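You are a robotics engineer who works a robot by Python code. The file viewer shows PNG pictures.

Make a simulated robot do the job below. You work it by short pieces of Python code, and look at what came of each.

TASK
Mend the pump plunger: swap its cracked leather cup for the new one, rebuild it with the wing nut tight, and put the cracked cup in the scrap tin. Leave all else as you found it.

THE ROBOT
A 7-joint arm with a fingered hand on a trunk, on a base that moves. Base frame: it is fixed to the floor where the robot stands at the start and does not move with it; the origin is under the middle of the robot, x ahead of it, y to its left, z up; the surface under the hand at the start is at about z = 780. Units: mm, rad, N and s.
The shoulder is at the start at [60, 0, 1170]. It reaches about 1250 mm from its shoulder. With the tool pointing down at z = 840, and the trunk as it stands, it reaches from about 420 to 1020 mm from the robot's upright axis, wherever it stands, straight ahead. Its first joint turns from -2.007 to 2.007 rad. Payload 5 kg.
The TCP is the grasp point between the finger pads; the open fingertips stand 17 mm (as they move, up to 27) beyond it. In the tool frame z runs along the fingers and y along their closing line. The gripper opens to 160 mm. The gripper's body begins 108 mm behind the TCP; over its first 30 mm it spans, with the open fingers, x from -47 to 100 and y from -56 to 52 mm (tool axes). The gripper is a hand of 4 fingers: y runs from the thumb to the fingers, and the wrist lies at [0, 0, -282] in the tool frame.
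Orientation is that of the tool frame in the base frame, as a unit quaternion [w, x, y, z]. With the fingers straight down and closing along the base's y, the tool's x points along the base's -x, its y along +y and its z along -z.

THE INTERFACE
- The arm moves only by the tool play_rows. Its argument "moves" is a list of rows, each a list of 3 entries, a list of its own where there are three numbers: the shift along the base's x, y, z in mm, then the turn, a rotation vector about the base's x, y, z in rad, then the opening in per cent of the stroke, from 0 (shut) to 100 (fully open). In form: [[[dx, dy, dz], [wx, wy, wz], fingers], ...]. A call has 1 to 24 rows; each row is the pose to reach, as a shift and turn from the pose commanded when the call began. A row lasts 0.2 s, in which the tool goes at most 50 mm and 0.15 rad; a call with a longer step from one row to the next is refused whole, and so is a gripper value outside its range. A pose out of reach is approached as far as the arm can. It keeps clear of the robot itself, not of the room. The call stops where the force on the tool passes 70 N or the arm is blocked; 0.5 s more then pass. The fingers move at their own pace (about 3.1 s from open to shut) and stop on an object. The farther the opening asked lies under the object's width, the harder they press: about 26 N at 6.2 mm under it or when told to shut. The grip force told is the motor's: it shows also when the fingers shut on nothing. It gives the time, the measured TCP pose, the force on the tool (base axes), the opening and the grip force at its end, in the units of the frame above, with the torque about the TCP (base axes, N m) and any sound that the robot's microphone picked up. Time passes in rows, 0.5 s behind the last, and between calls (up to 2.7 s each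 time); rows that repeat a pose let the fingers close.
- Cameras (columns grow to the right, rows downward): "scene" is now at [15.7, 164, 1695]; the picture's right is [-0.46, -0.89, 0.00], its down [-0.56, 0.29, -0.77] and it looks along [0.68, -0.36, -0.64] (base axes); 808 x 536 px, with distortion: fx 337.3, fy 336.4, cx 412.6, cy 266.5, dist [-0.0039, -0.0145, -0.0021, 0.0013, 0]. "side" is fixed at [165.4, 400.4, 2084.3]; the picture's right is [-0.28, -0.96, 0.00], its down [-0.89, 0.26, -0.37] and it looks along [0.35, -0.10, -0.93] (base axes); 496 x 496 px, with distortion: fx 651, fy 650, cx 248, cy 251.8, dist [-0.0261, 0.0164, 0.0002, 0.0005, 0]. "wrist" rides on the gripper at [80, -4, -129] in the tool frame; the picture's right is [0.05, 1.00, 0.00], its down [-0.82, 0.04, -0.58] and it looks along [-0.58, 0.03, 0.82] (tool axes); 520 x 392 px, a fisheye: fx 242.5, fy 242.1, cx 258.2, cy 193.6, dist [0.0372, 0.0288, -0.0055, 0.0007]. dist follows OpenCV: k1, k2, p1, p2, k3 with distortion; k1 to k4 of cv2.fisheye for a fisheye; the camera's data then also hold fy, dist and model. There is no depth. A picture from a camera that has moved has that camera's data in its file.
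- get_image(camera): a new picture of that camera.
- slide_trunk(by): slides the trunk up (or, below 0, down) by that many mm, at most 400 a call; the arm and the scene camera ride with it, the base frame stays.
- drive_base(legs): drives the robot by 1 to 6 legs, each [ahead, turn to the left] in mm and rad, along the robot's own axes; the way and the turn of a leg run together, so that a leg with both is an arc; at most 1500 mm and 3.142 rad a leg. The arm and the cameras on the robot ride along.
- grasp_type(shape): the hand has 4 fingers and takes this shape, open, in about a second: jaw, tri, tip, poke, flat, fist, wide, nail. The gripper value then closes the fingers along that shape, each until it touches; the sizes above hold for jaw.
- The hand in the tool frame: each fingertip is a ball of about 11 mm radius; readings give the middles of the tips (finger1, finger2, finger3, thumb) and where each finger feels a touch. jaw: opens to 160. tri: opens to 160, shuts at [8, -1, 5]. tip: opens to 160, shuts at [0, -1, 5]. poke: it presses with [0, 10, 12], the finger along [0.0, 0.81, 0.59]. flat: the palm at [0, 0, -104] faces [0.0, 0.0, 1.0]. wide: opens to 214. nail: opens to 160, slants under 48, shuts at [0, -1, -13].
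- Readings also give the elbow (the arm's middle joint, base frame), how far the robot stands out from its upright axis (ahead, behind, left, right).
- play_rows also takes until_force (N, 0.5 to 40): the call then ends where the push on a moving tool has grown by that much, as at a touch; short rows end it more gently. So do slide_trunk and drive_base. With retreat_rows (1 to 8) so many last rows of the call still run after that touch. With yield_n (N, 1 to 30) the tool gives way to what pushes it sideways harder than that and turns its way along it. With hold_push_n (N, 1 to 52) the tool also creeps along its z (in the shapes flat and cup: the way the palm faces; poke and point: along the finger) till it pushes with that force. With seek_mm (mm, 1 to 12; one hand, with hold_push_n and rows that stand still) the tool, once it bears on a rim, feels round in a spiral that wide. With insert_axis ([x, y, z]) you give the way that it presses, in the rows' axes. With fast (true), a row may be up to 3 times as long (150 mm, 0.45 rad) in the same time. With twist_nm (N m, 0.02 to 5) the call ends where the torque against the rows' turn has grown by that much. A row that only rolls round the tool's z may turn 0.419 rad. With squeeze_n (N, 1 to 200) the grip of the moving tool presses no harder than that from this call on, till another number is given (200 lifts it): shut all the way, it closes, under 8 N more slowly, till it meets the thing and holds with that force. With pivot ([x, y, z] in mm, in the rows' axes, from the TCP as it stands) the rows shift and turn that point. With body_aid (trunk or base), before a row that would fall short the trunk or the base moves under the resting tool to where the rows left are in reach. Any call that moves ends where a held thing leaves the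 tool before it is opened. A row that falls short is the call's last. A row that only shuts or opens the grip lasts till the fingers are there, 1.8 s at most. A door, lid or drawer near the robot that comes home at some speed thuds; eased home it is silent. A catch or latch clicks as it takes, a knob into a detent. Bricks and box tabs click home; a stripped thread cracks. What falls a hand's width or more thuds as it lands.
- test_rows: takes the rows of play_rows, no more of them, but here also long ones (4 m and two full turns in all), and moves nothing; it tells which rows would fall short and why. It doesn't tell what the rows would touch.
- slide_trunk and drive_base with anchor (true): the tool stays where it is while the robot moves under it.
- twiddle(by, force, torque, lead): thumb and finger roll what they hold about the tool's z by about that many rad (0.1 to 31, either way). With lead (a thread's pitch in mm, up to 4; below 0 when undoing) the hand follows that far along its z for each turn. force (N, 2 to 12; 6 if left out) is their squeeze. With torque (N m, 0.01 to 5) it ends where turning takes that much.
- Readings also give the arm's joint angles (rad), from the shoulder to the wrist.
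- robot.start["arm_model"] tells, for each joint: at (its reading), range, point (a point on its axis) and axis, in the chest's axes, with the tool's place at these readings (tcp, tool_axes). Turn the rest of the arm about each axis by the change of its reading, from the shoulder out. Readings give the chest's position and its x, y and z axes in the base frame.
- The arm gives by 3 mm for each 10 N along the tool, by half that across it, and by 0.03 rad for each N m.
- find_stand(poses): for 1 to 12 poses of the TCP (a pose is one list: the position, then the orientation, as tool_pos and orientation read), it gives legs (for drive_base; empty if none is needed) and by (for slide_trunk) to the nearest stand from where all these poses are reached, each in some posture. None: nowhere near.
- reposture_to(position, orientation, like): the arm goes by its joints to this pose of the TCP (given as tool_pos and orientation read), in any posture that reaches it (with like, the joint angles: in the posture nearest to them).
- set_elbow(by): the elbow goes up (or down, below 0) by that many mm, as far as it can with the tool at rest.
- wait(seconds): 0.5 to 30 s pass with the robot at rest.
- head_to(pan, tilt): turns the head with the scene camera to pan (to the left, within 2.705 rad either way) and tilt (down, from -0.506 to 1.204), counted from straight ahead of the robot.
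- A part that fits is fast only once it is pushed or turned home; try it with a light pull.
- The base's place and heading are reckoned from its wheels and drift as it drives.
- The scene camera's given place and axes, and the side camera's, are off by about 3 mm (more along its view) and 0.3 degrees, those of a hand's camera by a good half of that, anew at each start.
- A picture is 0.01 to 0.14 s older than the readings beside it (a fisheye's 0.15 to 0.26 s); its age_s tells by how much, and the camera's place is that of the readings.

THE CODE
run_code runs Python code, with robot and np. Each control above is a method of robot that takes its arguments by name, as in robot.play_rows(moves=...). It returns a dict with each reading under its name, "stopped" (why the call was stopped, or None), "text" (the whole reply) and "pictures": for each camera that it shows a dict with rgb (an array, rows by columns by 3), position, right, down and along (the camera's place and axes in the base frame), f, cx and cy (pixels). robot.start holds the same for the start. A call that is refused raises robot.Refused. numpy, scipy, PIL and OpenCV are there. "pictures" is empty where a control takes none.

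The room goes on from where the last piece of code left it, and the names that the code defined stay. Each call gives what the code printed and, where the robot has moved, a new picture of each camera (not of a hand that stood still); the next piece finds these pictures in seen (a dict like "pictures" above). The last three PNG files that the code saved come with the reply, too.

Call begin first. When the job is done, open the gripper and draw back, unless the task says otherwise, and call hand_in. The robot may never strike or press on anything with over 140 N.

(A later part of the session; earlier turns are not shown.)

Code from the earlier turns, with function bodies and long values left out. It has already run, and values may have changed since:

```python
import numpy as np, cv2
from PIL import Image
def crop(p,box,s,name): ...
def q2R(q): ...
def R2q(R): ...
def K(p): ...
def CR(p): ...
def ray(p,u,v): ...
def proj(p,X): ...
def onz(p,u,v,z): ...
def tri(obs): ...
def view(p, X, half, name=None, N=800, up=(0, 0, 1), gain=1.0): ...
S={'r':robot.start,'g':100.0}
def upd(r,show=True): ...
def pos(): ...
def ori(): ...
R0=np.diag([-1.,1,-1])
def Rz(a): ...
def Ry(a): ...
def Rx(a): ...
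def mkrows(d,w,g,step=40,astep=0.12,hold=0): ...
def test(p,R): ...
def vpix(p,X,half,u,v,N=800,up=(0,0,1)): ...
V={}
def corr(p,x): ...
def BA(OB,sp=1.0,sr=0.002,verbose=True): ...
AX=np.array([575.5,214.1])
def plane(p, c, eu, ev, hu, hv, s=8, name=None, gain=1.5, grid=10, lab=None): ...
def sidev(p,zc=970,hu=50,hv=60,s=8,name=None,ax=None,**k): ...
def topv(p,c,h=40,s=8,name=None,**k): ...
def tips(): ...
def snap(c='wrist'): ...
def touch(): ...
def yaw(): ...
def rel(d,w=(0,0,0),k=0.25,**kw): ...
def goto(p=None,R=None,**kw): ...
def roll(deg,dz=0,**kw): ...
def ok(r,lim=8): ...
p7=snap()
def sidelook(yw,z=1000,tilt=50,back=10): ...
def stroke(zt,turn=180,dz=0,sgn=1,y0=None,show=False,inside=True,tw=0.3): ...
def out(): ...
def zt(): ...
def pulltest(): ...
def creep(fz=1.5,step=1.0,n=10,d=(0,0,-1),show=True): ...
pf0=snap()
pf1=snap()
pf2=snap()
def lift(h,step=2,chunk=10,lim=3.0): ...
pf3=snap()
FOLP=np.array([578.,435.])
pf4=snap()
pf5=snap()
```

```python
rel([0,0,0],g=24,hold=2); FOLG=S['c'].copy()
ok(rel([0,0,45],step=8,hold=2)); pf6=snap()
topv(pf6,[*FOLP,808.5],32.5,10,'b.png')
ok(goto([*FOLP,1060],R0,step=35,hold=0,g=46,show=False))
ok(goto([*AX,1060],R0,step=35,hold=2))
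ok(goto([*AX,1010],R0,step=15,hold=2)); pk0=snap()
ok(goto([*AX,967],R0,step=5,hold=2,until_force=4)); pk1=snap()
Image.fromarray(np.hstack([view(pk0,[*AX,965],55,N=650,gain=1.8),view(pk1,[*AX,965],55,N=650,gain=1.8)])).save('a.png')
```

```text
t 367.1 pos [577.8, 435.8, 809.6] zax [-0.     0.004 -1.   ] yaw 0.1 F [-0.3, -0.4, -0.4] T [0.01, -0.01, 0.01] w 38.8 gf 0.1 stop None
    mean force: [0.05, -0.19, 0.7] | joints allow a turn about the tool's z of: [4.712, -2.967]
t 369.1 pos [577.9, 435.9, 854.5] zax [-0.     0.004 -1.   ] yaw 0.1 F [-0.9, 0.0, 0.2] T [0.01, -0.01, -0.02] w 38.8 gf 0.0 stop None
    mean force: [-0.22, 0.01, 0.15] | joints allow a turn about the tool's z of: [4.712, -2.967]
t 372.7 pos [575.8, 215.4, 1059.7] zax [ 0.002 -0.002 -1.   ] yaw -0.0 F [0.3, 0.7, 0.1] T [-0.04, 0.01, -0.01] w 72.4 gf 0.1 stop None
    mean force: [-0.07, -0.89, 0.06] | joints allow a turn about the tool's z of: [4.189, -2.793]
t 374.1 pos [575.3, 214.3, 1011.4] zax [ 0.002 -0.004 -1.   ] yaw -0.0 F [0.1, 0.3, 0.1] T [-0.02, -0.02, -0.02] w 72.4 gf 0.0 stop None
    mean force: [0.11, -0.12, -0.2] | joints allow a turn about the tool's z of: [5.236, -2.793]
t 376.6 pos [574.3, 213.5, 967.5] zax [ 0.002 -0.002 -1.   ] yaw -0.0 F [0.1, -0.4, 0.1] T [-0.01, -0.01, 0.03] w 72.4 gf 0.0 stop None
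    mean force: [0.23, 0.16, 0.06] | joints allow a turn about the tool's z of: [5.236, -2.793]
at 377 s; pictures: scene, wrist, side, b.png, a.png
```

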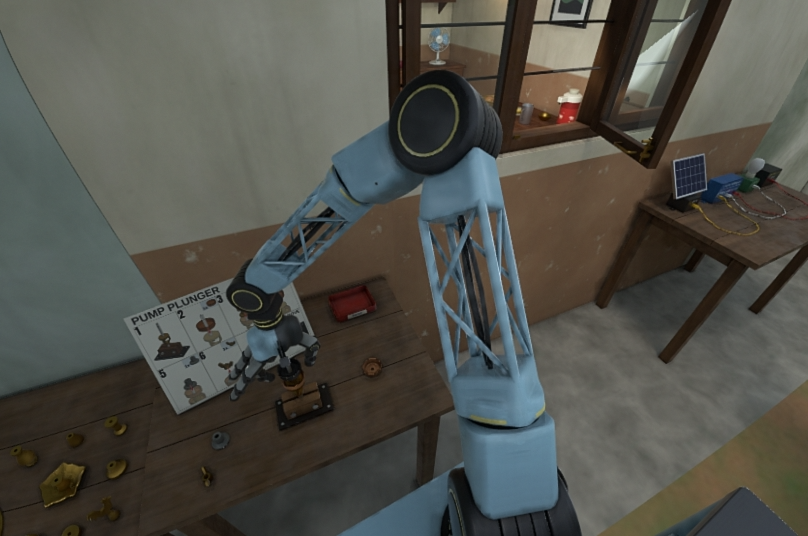

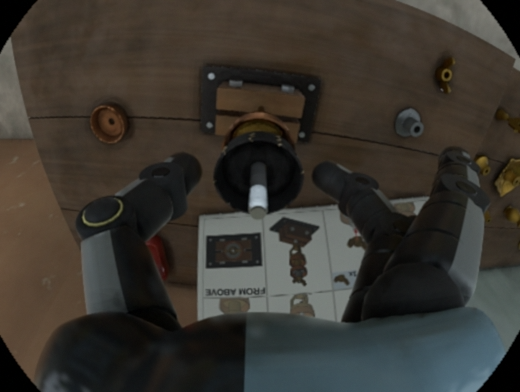

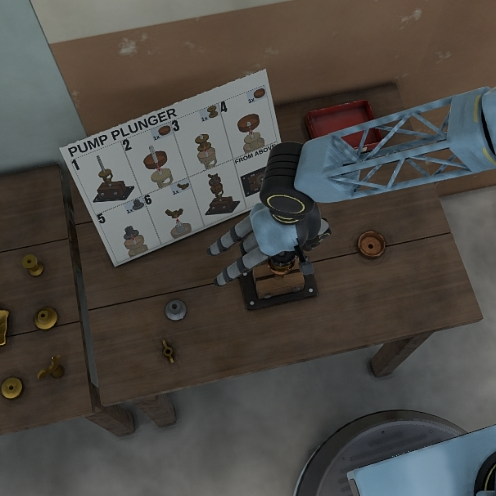

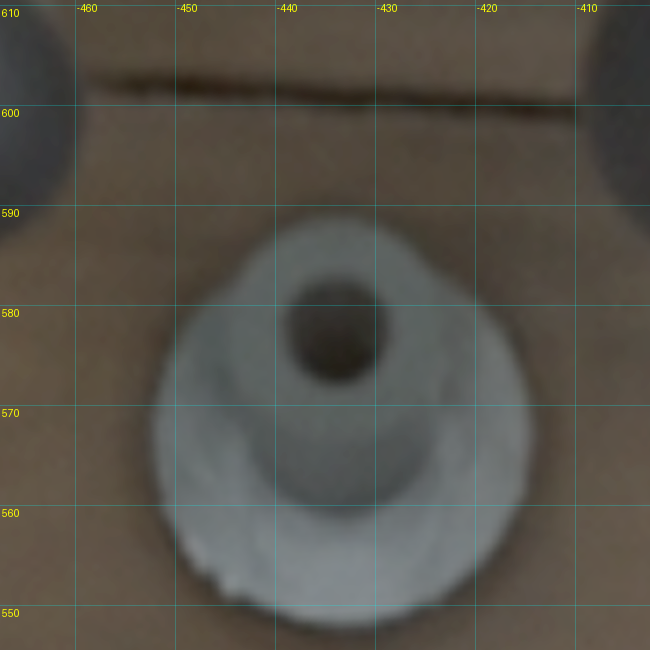

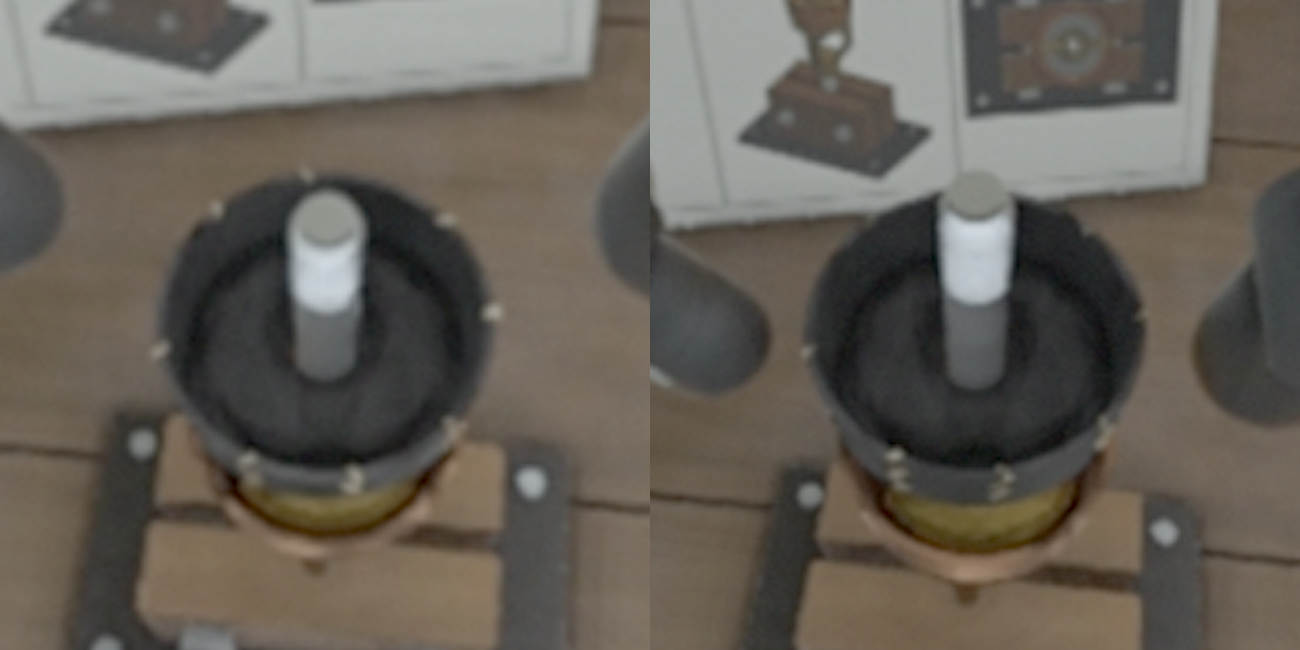

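```python
FOLP=np.array([577.6,434.2])
rel([0.3,0.7,0],hold=1,show=False)
rel([0,0,0],g=0,hold=3,squeeze_n=7); CUPC=S['c'].copy()
pk2=snap()
lift(60)
pk3=snap()
Image.fromarray(np.hstack([view(pk2,pk2['tcp']-[0,0,5],50,N=650,gain=1.8),view(pk3,pk3['tcp']-[0,0,5],50,N=650,gain=1.8)])).save('a.png')
# scrap tin
sd=snap('side'); crop(sd,(285,80,405,180),8,'b.png')
```

```text
t 379.4 pos [574.3, 213.4, 967.6] zax [ 0.002 -0.004 -1.   ] yaw -0.0 F [-0.2, 0.0, 0.5] T [0.01, 0.0, -0.01] w 50.8 gf 7.1 stop None
    mean force: [-0.1, -0.18, 0.03] | touch: [-, [-2.0, 28.1, 4.8], -, [0.6, -27.8, 3.2]] | joints allow a turn about the tool's z of: [5.236, -2.793]
[575.5 214.6 977.1] [0.03, -0.66, -0.12] 50.6 [None, [-0.3, 29.0, 5.6], None, [1.3, -28.1, 2.7]] None
[575.5 214.6 987.1] [-0.05, -0.51, -0.04] 50.6 [None, [-1.3, 28.0, 5.7], None, [0.7, -27.4, 3.0]] None
[575.5 214.6 997.1] [0.1, -0.18, 0.06] 50.6 [None, [-1.2, 28.8, 4.7], None, [0.5, -27.9, 3.0]] None
[ 575.5  214.6 1007.1] [-0.67, 0.3, 0.27] 50.6 [None, [-1.3, 28.7, 5.3], None, [1.0, -27.9, 2.8]] None
[ 575.5  214.6 1017.1] [-0.4, 0.13, -0.28] 50.6 [None, [-1.0, 28.3, 4.3], None, [1.2, -27.5, 3.1]] None
[ 575.5  214.6 1027.1] [0.18, 0.15, -0.13] 50.6 [None, [-0.3, 28.0, 5.1], None, [1.5, -28.3, 3.2]] None
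at 390 s; pictures: scene, wrist, side, a.png, b.png
```

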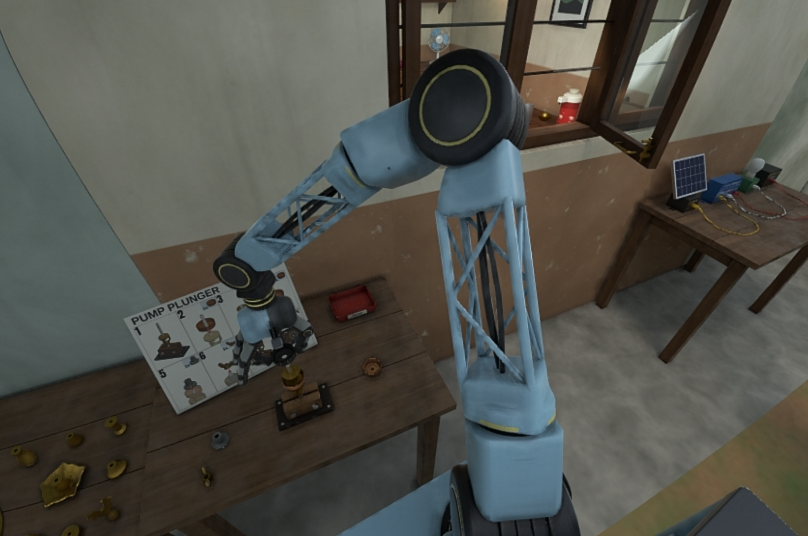

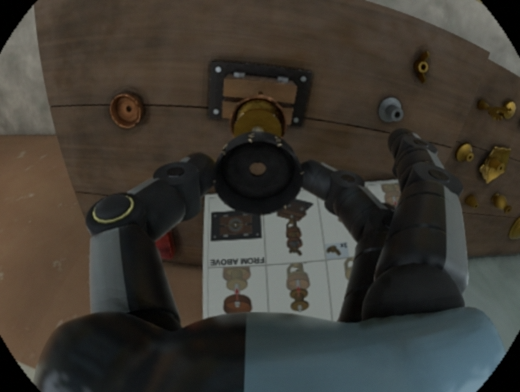

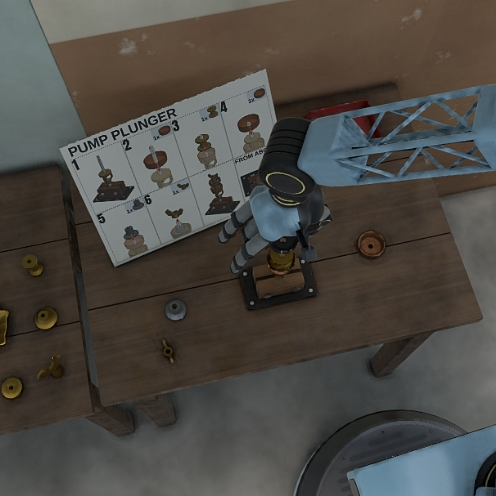

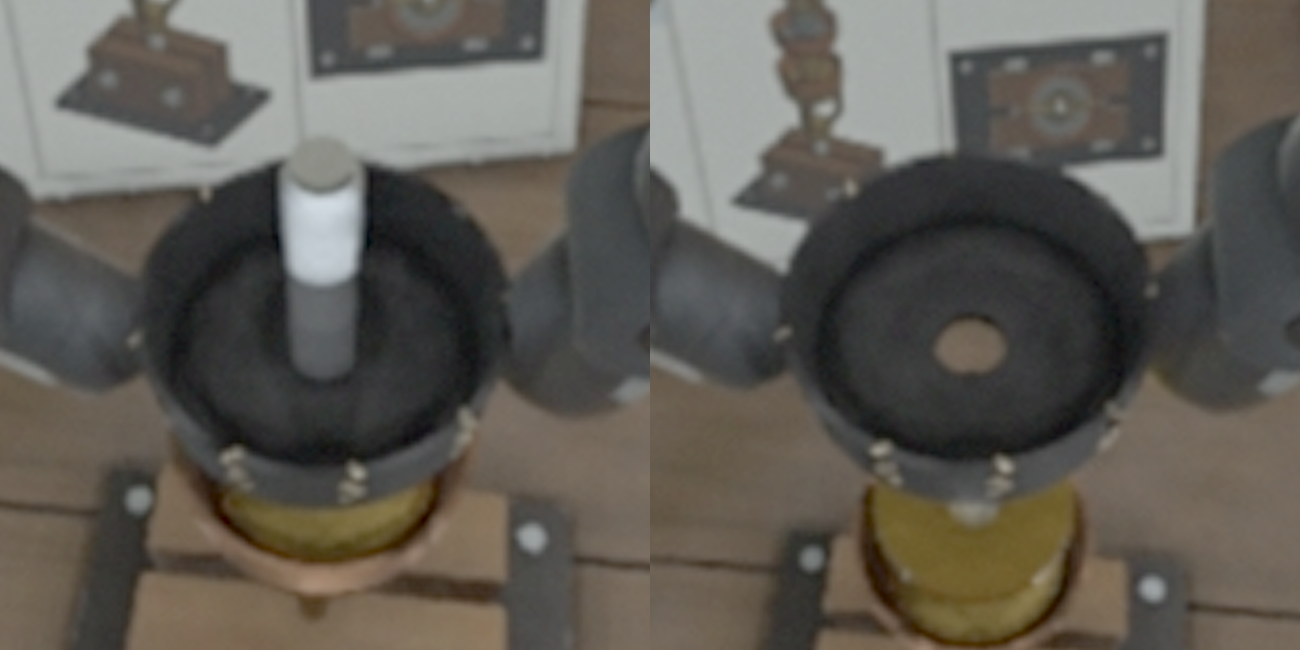

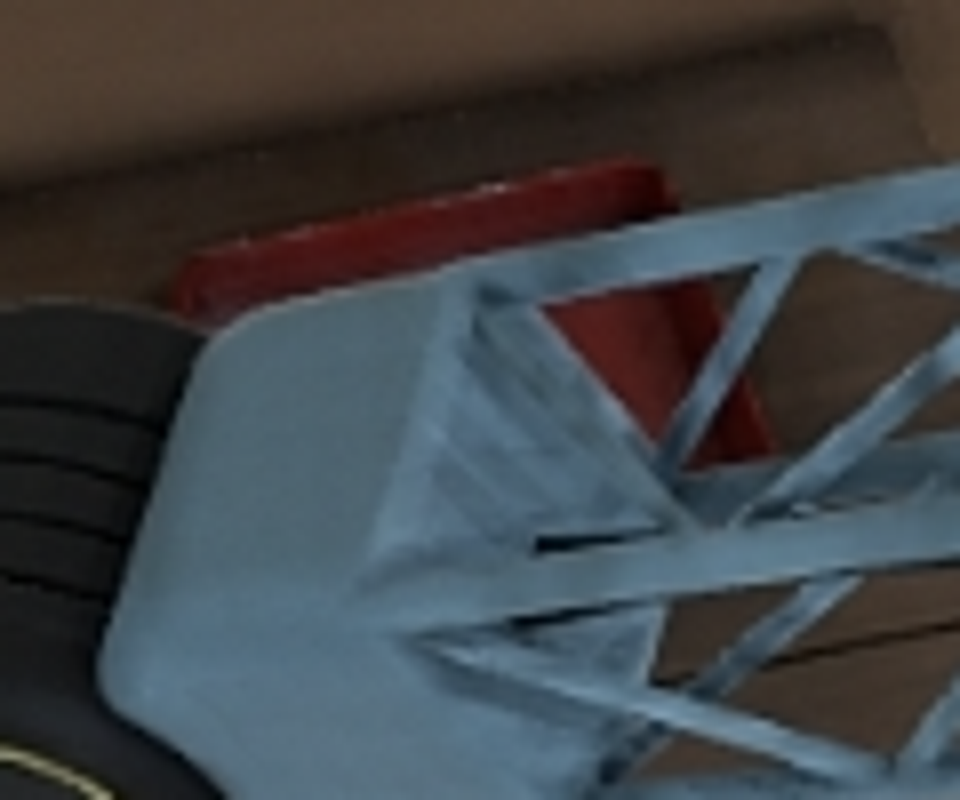

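```python
ok(rel([0,0,20],step=10,show=False))
ok(goto([680,-40,1047],R0,step=25,hold=2)); pt0=snap()
ok(goto([820,-40,1000],R0,step=25,hold=2)); pt1=snap()
TC=[870,-35,800]
ims=[topv(p,TC,110,3,grid=20) for p in (pt0,pt1,V[-140],p7)]
Image.fromarray(np.vstack([np.hstack(ims[:2]),np.hstack(ims[2:])])).save('a.png')
view(pt0,[820,-35,795],60,'b.png',gain=1.5)
```

```text
t 394.1 pos [679.8, -40.8, 1047.9] zax [ 0.002 -0.002 -1.   ] yaw -0.0 F [0.1, -0.5, -0.4] T [0.03, 0.03, -0.04] w 50.6 gf 6.6 stop None
    mean force: [0.05, -0.5, -0.11] | touch: [-, [-1.4, 28.7, 5.3], -, [1.5, -28.6, 3.7]] | joints allow a turn about the tool's z of: [5.585, -2.269]
t 396.1 pos [818.7, -42.9, 999.3] zax [ 0.002 -0.002 -1.   ] yaw -0.0 F [-0.3, -0.1, -0.4] T [-0.01, -0.01, 0.02] w 50.6 gf 7.2 stop None
    mean force: [0.65, -0.18, -0.27] | touch: [-, [-1.0, 28.4, 5.7], -, [1.2, -27.7, 3.4]] | joints allow a turn about the tool's z of: [5.236, -2.094]
at 396 s; pictures: scene, wrist, side, a.png, b.png
```

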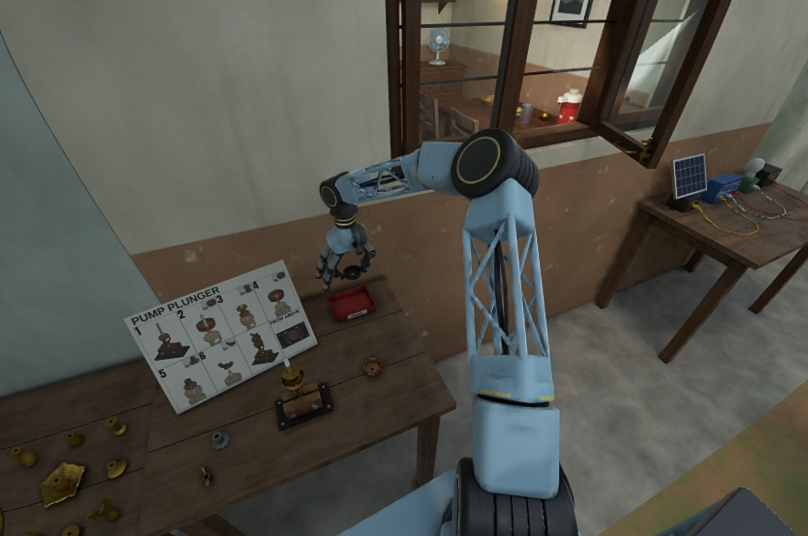

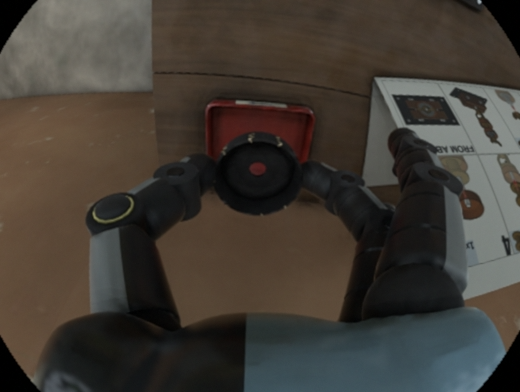

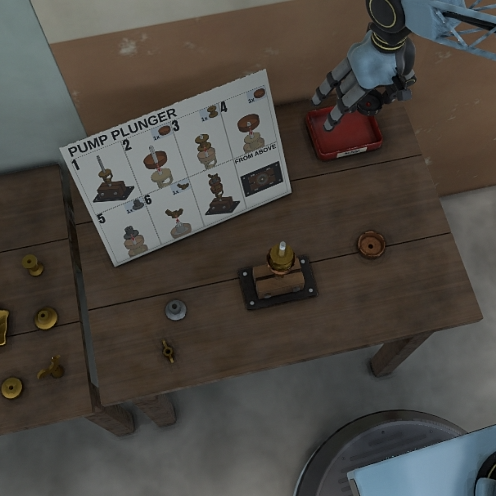

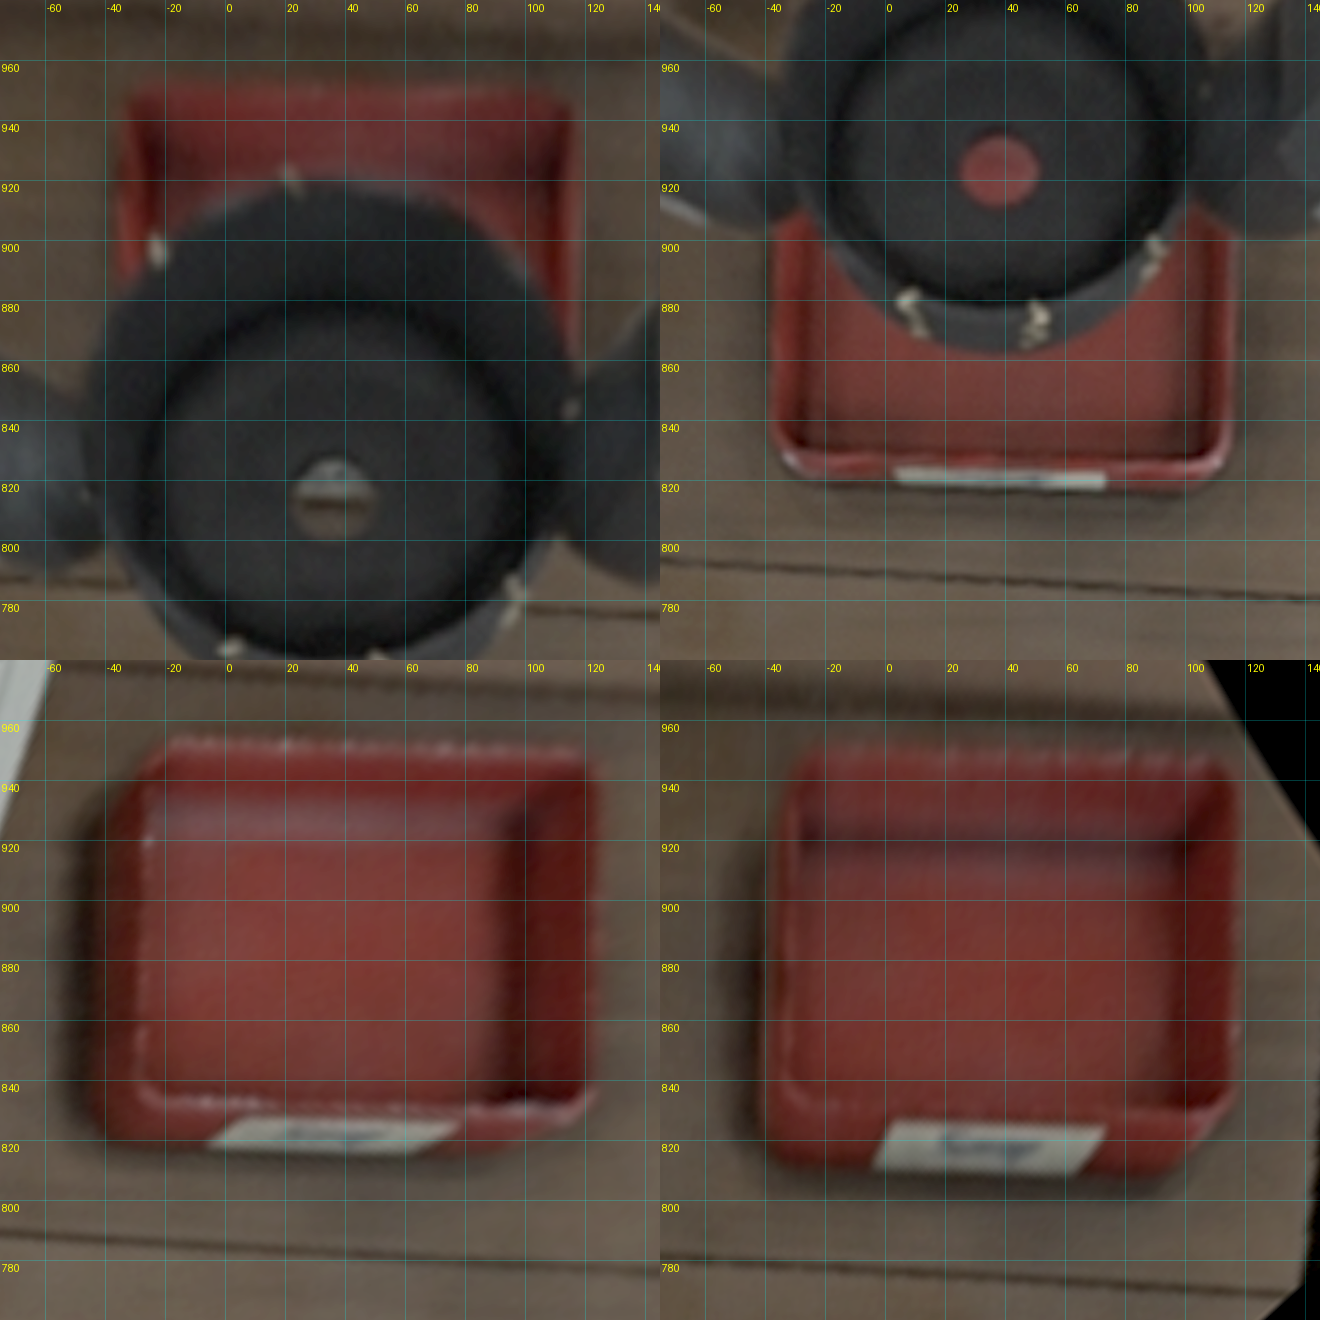

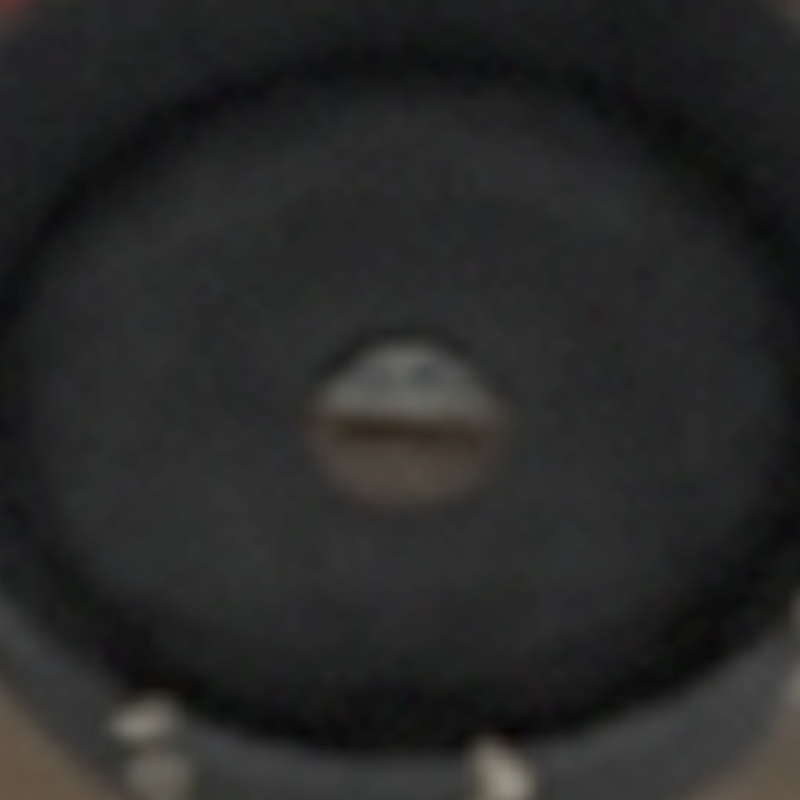

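```python
Rtin=Rz(30)@R0
test([876,-37,800],Rtin)
ok(goto([850,-37,900],Rtin,step=20,hold=1))
ok(goto([876,-37,850],Rtin,step=10,hold=2,until_force=5)); pt2=snap()
ok(goto([876,-37,818],Rtin,step=4,hold=2,until_force=4))
creep(0.9,2.0,10)
pt3=snap()
Image.fromarray(np.hstack([topv(pt2,[880,-37,808],110,3,grid=20),topv(pt3,[880,-37,808],110,3,grid=20)])).save('a.png')
```

```text
every row is in reach
fingertips at the last pose, as now bent (base frame): [[804.0, 33.0, 796.0], [859.0, -3.0, 794.0], [853.0, 67.0, 797.0], [896.0, -67.0, 796.0]]
t 397.8 pos [849.0, -35.8, 899.3] zax [ 0.002 -0.001 -1.   ] yaw 29.9 F [0.0, 0.1, 0.1] T [-0.02, 0.01, 0.01] w 50.6 gf 6.6 stop None
    touch: [-, [-1.6, 27.6, 5.0], -, [1.2, -28.0, 2.4]] | joints allow a turn about the tool's z of: [5.76, -1.571]
t 400.8 pos [875.7, -37.9, 849.9] zax [ 0.002 -0.001 -1.   ] yaw 29.8 F [-0.6, -0.1, 0.0] T [0.0, 0.0, 0.02] w 50.6 gf 6.8 stop None
    mean force: [-0.11, -0.2, -0.37] | touch: [-, [-0.5, 28.1, 5.8], -, [1.1, -28.2, 2.7]] | joints allow a turn about the tool's z of: [5.585, -1.396]
t 403.0 pos [877.1, -35.8, 818.2] zax [-0.004 -0.001 -1.   ] yaw 29.9 F [-0.1, -0.2, 0.6] T [0.0, -0.05, 0.02] w 50.8 gf 6.7 stop None
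    mean force: [0.02, 0.4, -0.69] | touch: [-, [-0.6, 28.3, 4.9], -, [0.8, -28.3, 2.7]] | joints allow a turn about the tool's z of: [5.585, -1.396]
[876.3 -36.7 816. ] [876.2, -36.5, 816.7] [0.45, -0.13, -0.09] [0.02, -0.01, 0.0] [None, [-0.9, 28.3, 4.9], None, [0.6, -28.0, 2.8]]
[876.3 -36.7 814. ] [876.6, -36.5, 815.5] [-0.08, 0.15, -0.45] [-0.02, -0.02, 0.03] [None, [-0.8, 27.0, 5.6], None, [1.3, -27.6, 3.4]]
[876.3 -36.7 812. ] [876.2, -36.9, 812.8] [0.24, -0.06, -0.11] [0.0, 0.0, -0.01] [None, [-1.5, 27.5, 4.2], None, [1.0, -27.8, 2.9]]
[876.3 -36.7 810. ] [874.8, -37.0, 811.5] [0.13, 0.03, -0.12] [-0.03, -0.01, -0.04] [None, [-1.2, 27.7, 4.3], None, [0.8, -28.2, 3.3]]
[876.3 -36.7 808. ] [875.4, -36.9, 809.0] [0.23, -0.03, -0.23] [0.01, 0.04, -0.01] [None, [-1.2, 28.1, 5.1], None, [1.4, -27.4, 3.5]]
[876.3 -36.7 806. ] [876.5, -37.4, 806.6] [-0.18, 0.27, 0.3] [-0.03, -0.03, 0.0] [None, [-0.6, 28.0, 4.8], None, [1.2, -28.3, 3.1]]
[876.3 -36.7 804. ] [876.7, -36.3, 804.4] [0.22, -0.08, 0.03] [0.03, 0.03, 0.0] [None, [-1.0, 27.6, 4.7], None, [1.0, -28.1, 2.7]]
[876.3 -36.7 802. ] [876.4, -36.8, 802.9] [-0.27, 0.11, 1.6] [-0.05, -0.03, 0.0] [None, [-1.5, 27.9, 5.2], None, [0.6, -29.8, 5.9]]
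at 412 s; pictures: scene, wrist, side, a.png
```

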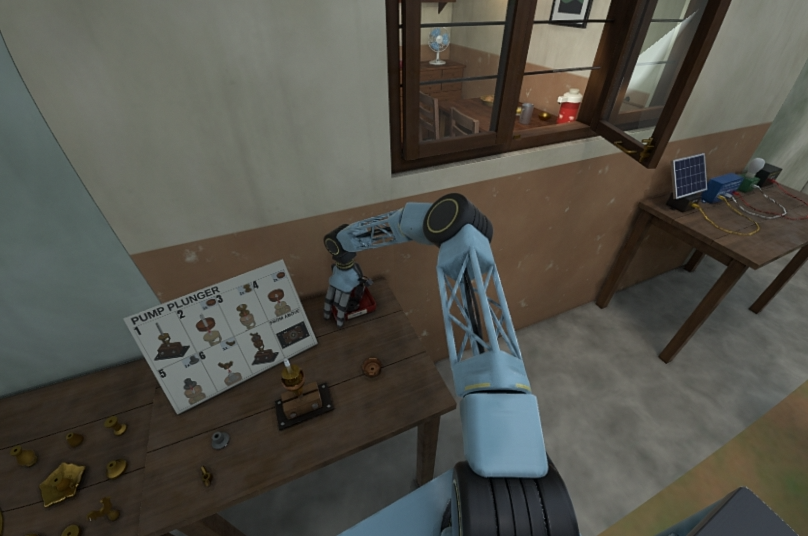

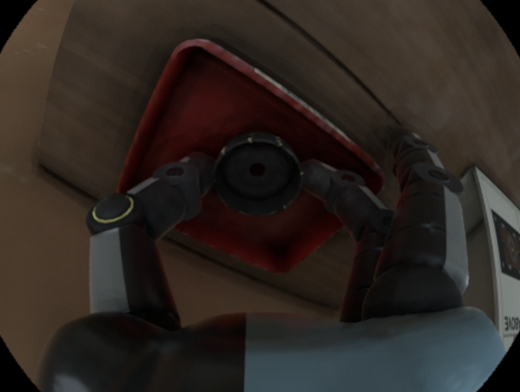

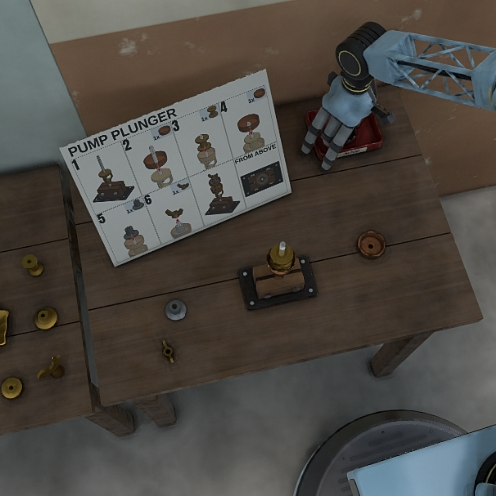

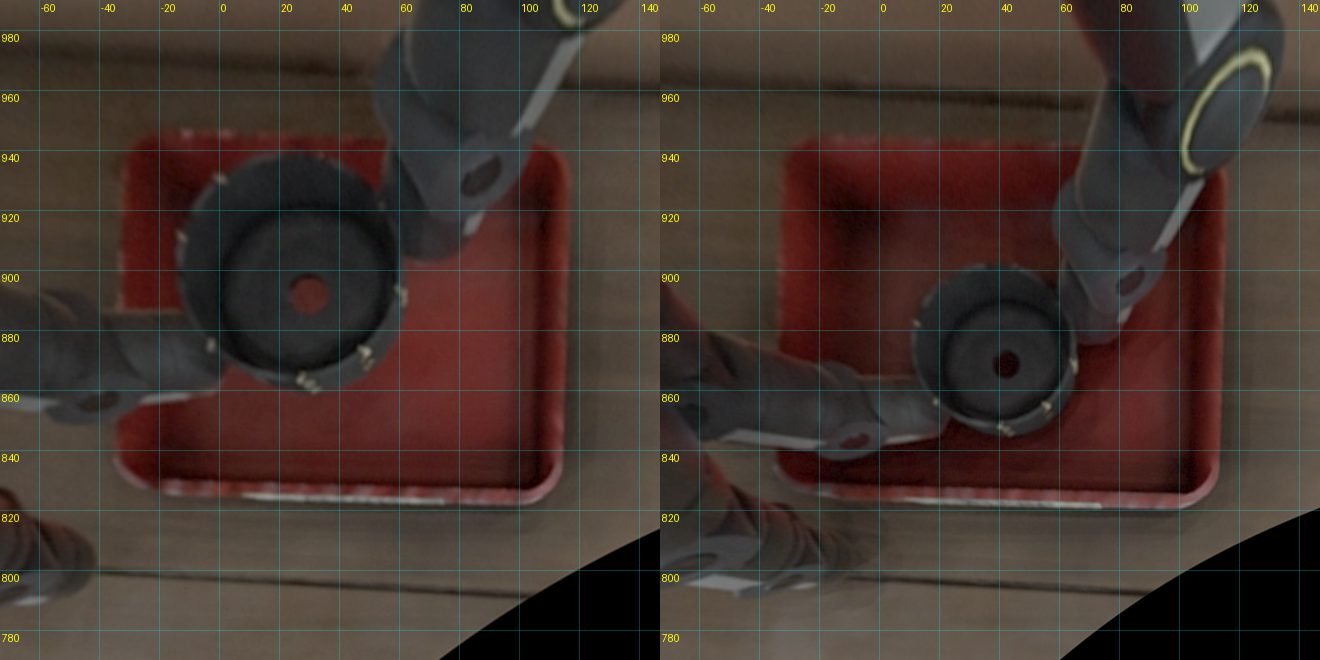

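```python
rel([0,0,2],hold=1,show=False)
rel([0,0,0],g=39,hold=2)
ok(rel([0,0,60],step=6,hold=2,until_force=5)); pt4=snap()
topv(pt4,[880,-37,800],90,4,'b.png',grid=20)
ok(goto([800,-37,900],R0,step=30,hold=0,g=47,show=False))
NC=np.array([598.5,-2.3])
ok(goto([*NC,900],R0,step=30,hold=1))
ok(goto([*NC,850],R0,step=15,hold=2)); pm0=snap()
Image.fromarray(np.hstack([topv(pm0,[*NC,797],40,8),topv(pm0,[*NC,784],40,8)])).save('a.png')
```

```text
t 414.2 pos [876.3, -37.3, 803.7] zax [-0.002 -0.001 -1.   ] yaw 29.9 F [-0.5, 0.7, 0.7] T [0.02, 0.02, 0.03] w 61.8 gf 0.0 stop None
    mean force: [0.25, 0.1, -0.1] | joints allow a turn about the tool's z of: [5.585, -1.396]
t 417.2 pos [876.2, -36.5, 864.8] zax [-0.002 -0.001 -1.   ] yaw 29.9 F [0.4, -0.4, 0.6] T [-0.02, 0.03, -0.03] w 61.8 gf 0.1 stop None
    mean force: [0.44, -0.05, -0.14] | joints allow a turn about the tool's z of: [5.585, -1.396]
t 420.7 pos [596.6, -1.0, 901.0] zax [ 0.004  0.002 -1.   ] yaw -0.1 F [-0.9, -0.4, 0.3] T [-0.01, 0.0, 0.01] w 74.1 gf 0.1 stop None
    joints allow a turn about the tool's z of: [5.585, -2.443]
t 421.9 pos [598.3, -2.6, 849.8] zax [ 0.     0.002 -1.   ] yaw -0.0 F [0.3, 0.4, -0.3] T [0.0, 0.0, 0.02] w 74.1 gf 0.0 stop None
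    mean force: [0.55, 0.44, -0.32] | joints allow a turn about the tool's z of: [5.585, -2.443]
at 422 s; pictures: scene, wrist, side, b.png, a.png
```

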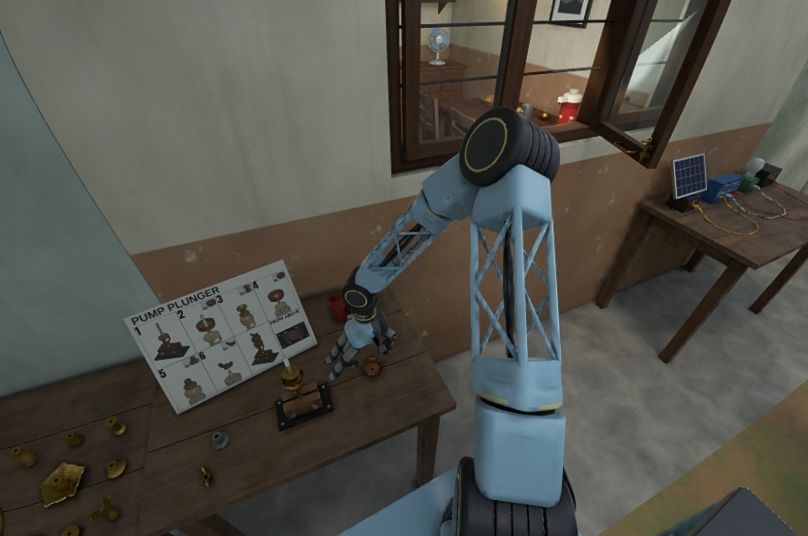

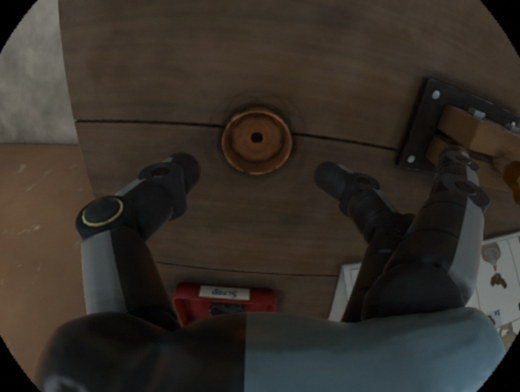

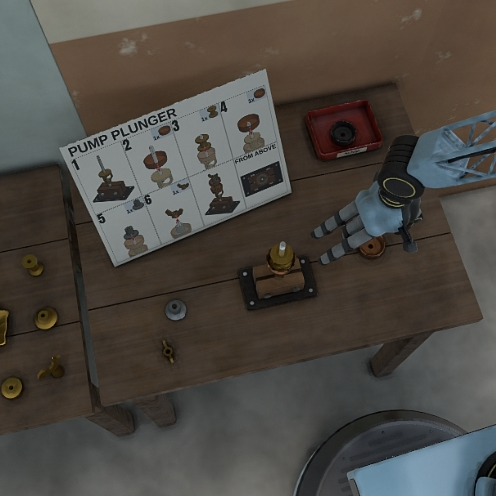

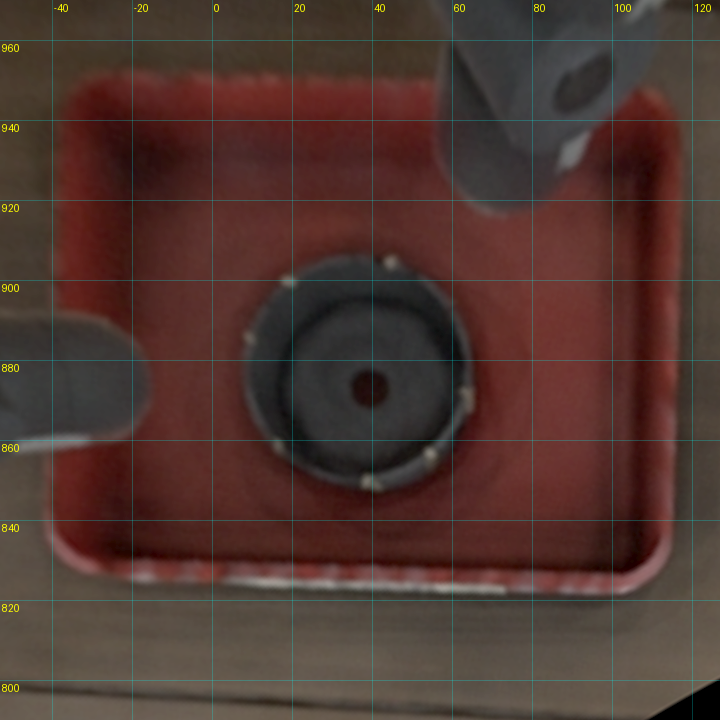

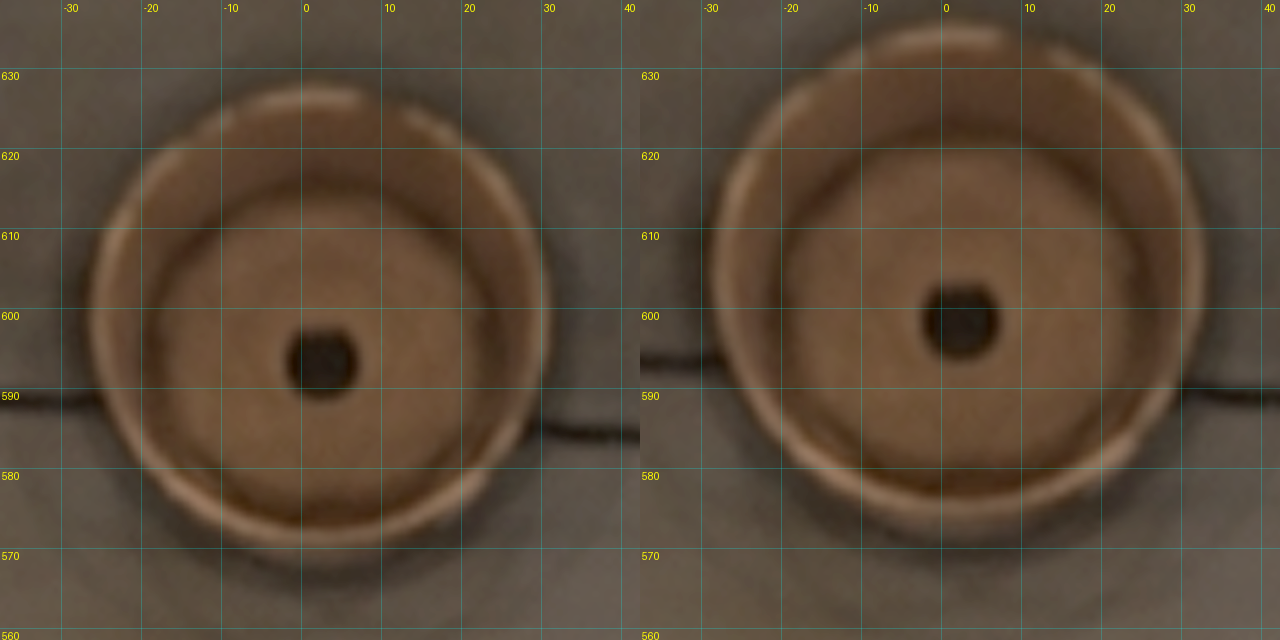

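```python
NC=np.array([598.7,-2.3]); Rp=Rz(-40)@R0
ok(goto([*NC,850],Rp,hold=2)); pm1=snap()
ok(goto([*NC,803],Rp,step=6,hold=2,until_force=4))
creep(0.8,1.0,4)
pm2=snap()
Image.fromarray(np.hstack([topv(pm1,[*NC,798],40,8),view(pm2,pm2['tcp']-[0,0,5],50,N=640,gain=1.8)])).save('a.png')
print(tips())
```

```text
t 423.6 pos [599.7, -2.8, 849.5] zax [ 0.003  0.003 -1.   ] yaw -40.0 F [0.7, -0.1, -0.6] T [-0.01, 0.02, 0.01] w 74.1 gf 0.0 stop None
    mean force: [0.54, -0.08, -0.26] | joints allow a turn about the tool's z of: [4.887, -3.142]
t 426.1 pos [599.0, -2.7, 802.6] zax [ 0.003  0.003 -1.   ] yaw -39.9 F [-0.1, -0.3, -0.7] T [0.01, 0.01, 0.01] w 74.1 gf 0.1 stop None
    mean force: [-0.01, 0.1, 0.02] | joints allow a turn about the tool's z of: [4.887, -3.142]
[598.8  -2.4 801.9] [598.9, -2.6, 802.8] [-0.35, -0.15, 0.08] [0.02, 0.0, 0.03] None
[598.8  -2.4 800.9] [598.2, -3.0, 800.6] [-0.13, 0.0, -0.33] [0.02, -0.01, -0.05] None
[598.8  -2.4 799.9] [599.6, -3.5, 801.1] [0.11, -0.1, -0.19] [0.04, -0.01, 0.0] None
[598.8  -2.4 798.9] [599.8, -2.5, 798.0] [0.16, -0.02, -0.15] [0.01, 0.02, 0.0] None
[[ 29.8 124.4 -15.4]
 [  0.2  48.4   6. ]
 [-30.5 119.7  -9.5]
 [  0.4 -49.4   3.9]]
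at 431 s; pictures: scene, wrist, side, a.png
```

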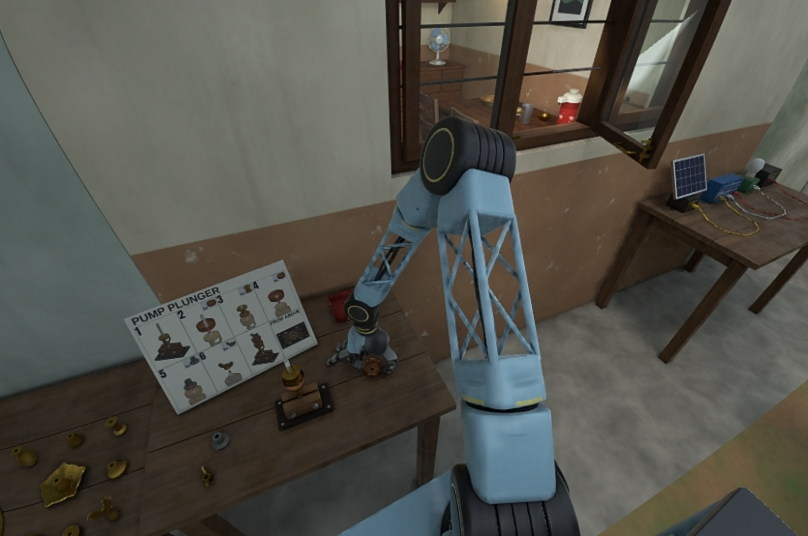

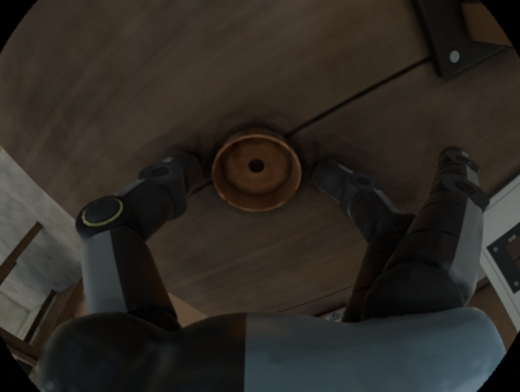

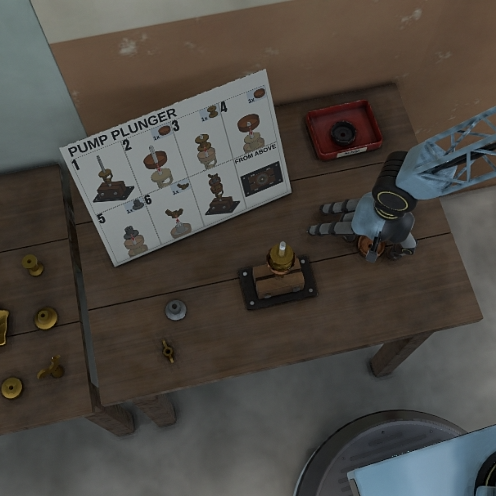

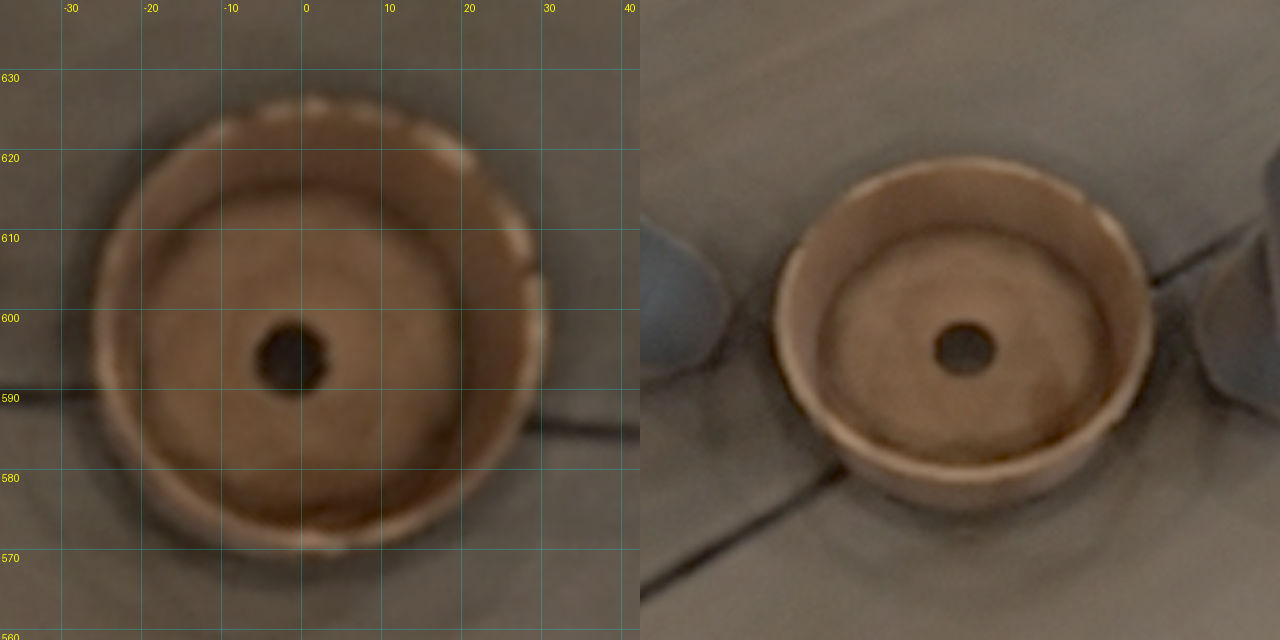

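```python
rel([0,0,-0.5],hold=1,show=False)
rel([0,0,0],g=0,hold=3,squeeze_n=7); NCC=S['c'].copy()
pm3=snap()
lift(20)
ok(goto([*NC,1050],Rp,step=20,hold=0,show=False))
ok(goto([*AX,1050],R0,step=20,astep=0.08,hold=2)); S['yaw']=0
pm4=snap()
ok(goto([*AX,1030],R0,step=8,hold=3))
pm5=snap()
Image.fromarray(np.hstack([view(pm3,pm3['tcp']-[0,0,5],50,N=650,gain=1.8),view(pm5,pm5['tcp']-[0,0,5],50,N=650,gain=1.8)])).save('a.png')
def raw(p,name=None,box=(198,100,318,230),s=6,gain=1.7):
    im=cv2.resize(p['rgb'][box[1]:box[3],box[0]:box[2]],None,fx=s,fy=s,interpolation=cv2.INTER_CUBIC)
    im=np.clip(255*(im/255.)**(1/gain),0,255).astype(np.uint8)
    if name: Image.fromarray(im).save(name)
    return im
Image.fromarray(np.hstack([raw(pk3),raw(pm5)])).save('b.png')
```

```text
t 432.5 pos [599.8, -2.5, 798.0] zax [ 0.004  0.001 -1.   ] yaw -39.9 F [-0.4, -0.2, -0.4] T [-0.02, 0.03, -0.02] w 51.4 gf 7.0 stop None
    mean force: [-0.15, 0.11, -0.14] | touch: [-, [0.1, 28.6, 5.3], -, [0.5, -28.4, 3.6]] | joints allow a turn about the tool's z of: [4.887, -3.142]
[598.8  -2.4 808.4] [-0.39, 0.32, 0.03] 51.0 [None, [0.3, 28.3, 5.1], None, [-0.7, -27.9, 2.7]] None
[598.8  -2.4 818.4] [0.19, -0.28, -0.37] 51.0 [None, [-0.7, 27.8, 5.2], None, [-0.1, -28.2, 2.7]] None
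t 441.7 pos [574.7, 213.8, 1049.1] zax [ 0.    -0.002 -1.   ] yaw -0.0 F [0.2, -0.9, 0.0] T [0.04, -0.01, 0.01] w 50.9 gf 7.1 stop None
    mean force: [0.6, 0.47, -0.27] | touch: [-, [0.0, 28.8, 5.6], -, [-0.4, -27.7, 3.5]] | joints allow a turn about the tool's z of: [5.236, -2.793]
t 443.0 pos [576.2, 213.8, 1030.1] zax [ 0.  0. -1.] yaw -0.1 F [-0.5, 1.3, 0.9] T [-0.01, 0.02, 0.07] w 50.9 gf 7.8 stop None
    mean force: [-0.04, -0.05, -0.41] | touch: [-, [0.3, 28.1, 5.2], -, [0.6, -27.8, 3.0]] | joints allow a turn about the tool's z of: [5.236, -2.793]
at 443 s; pictures: scene, wrist, side, a.png, b.png
```

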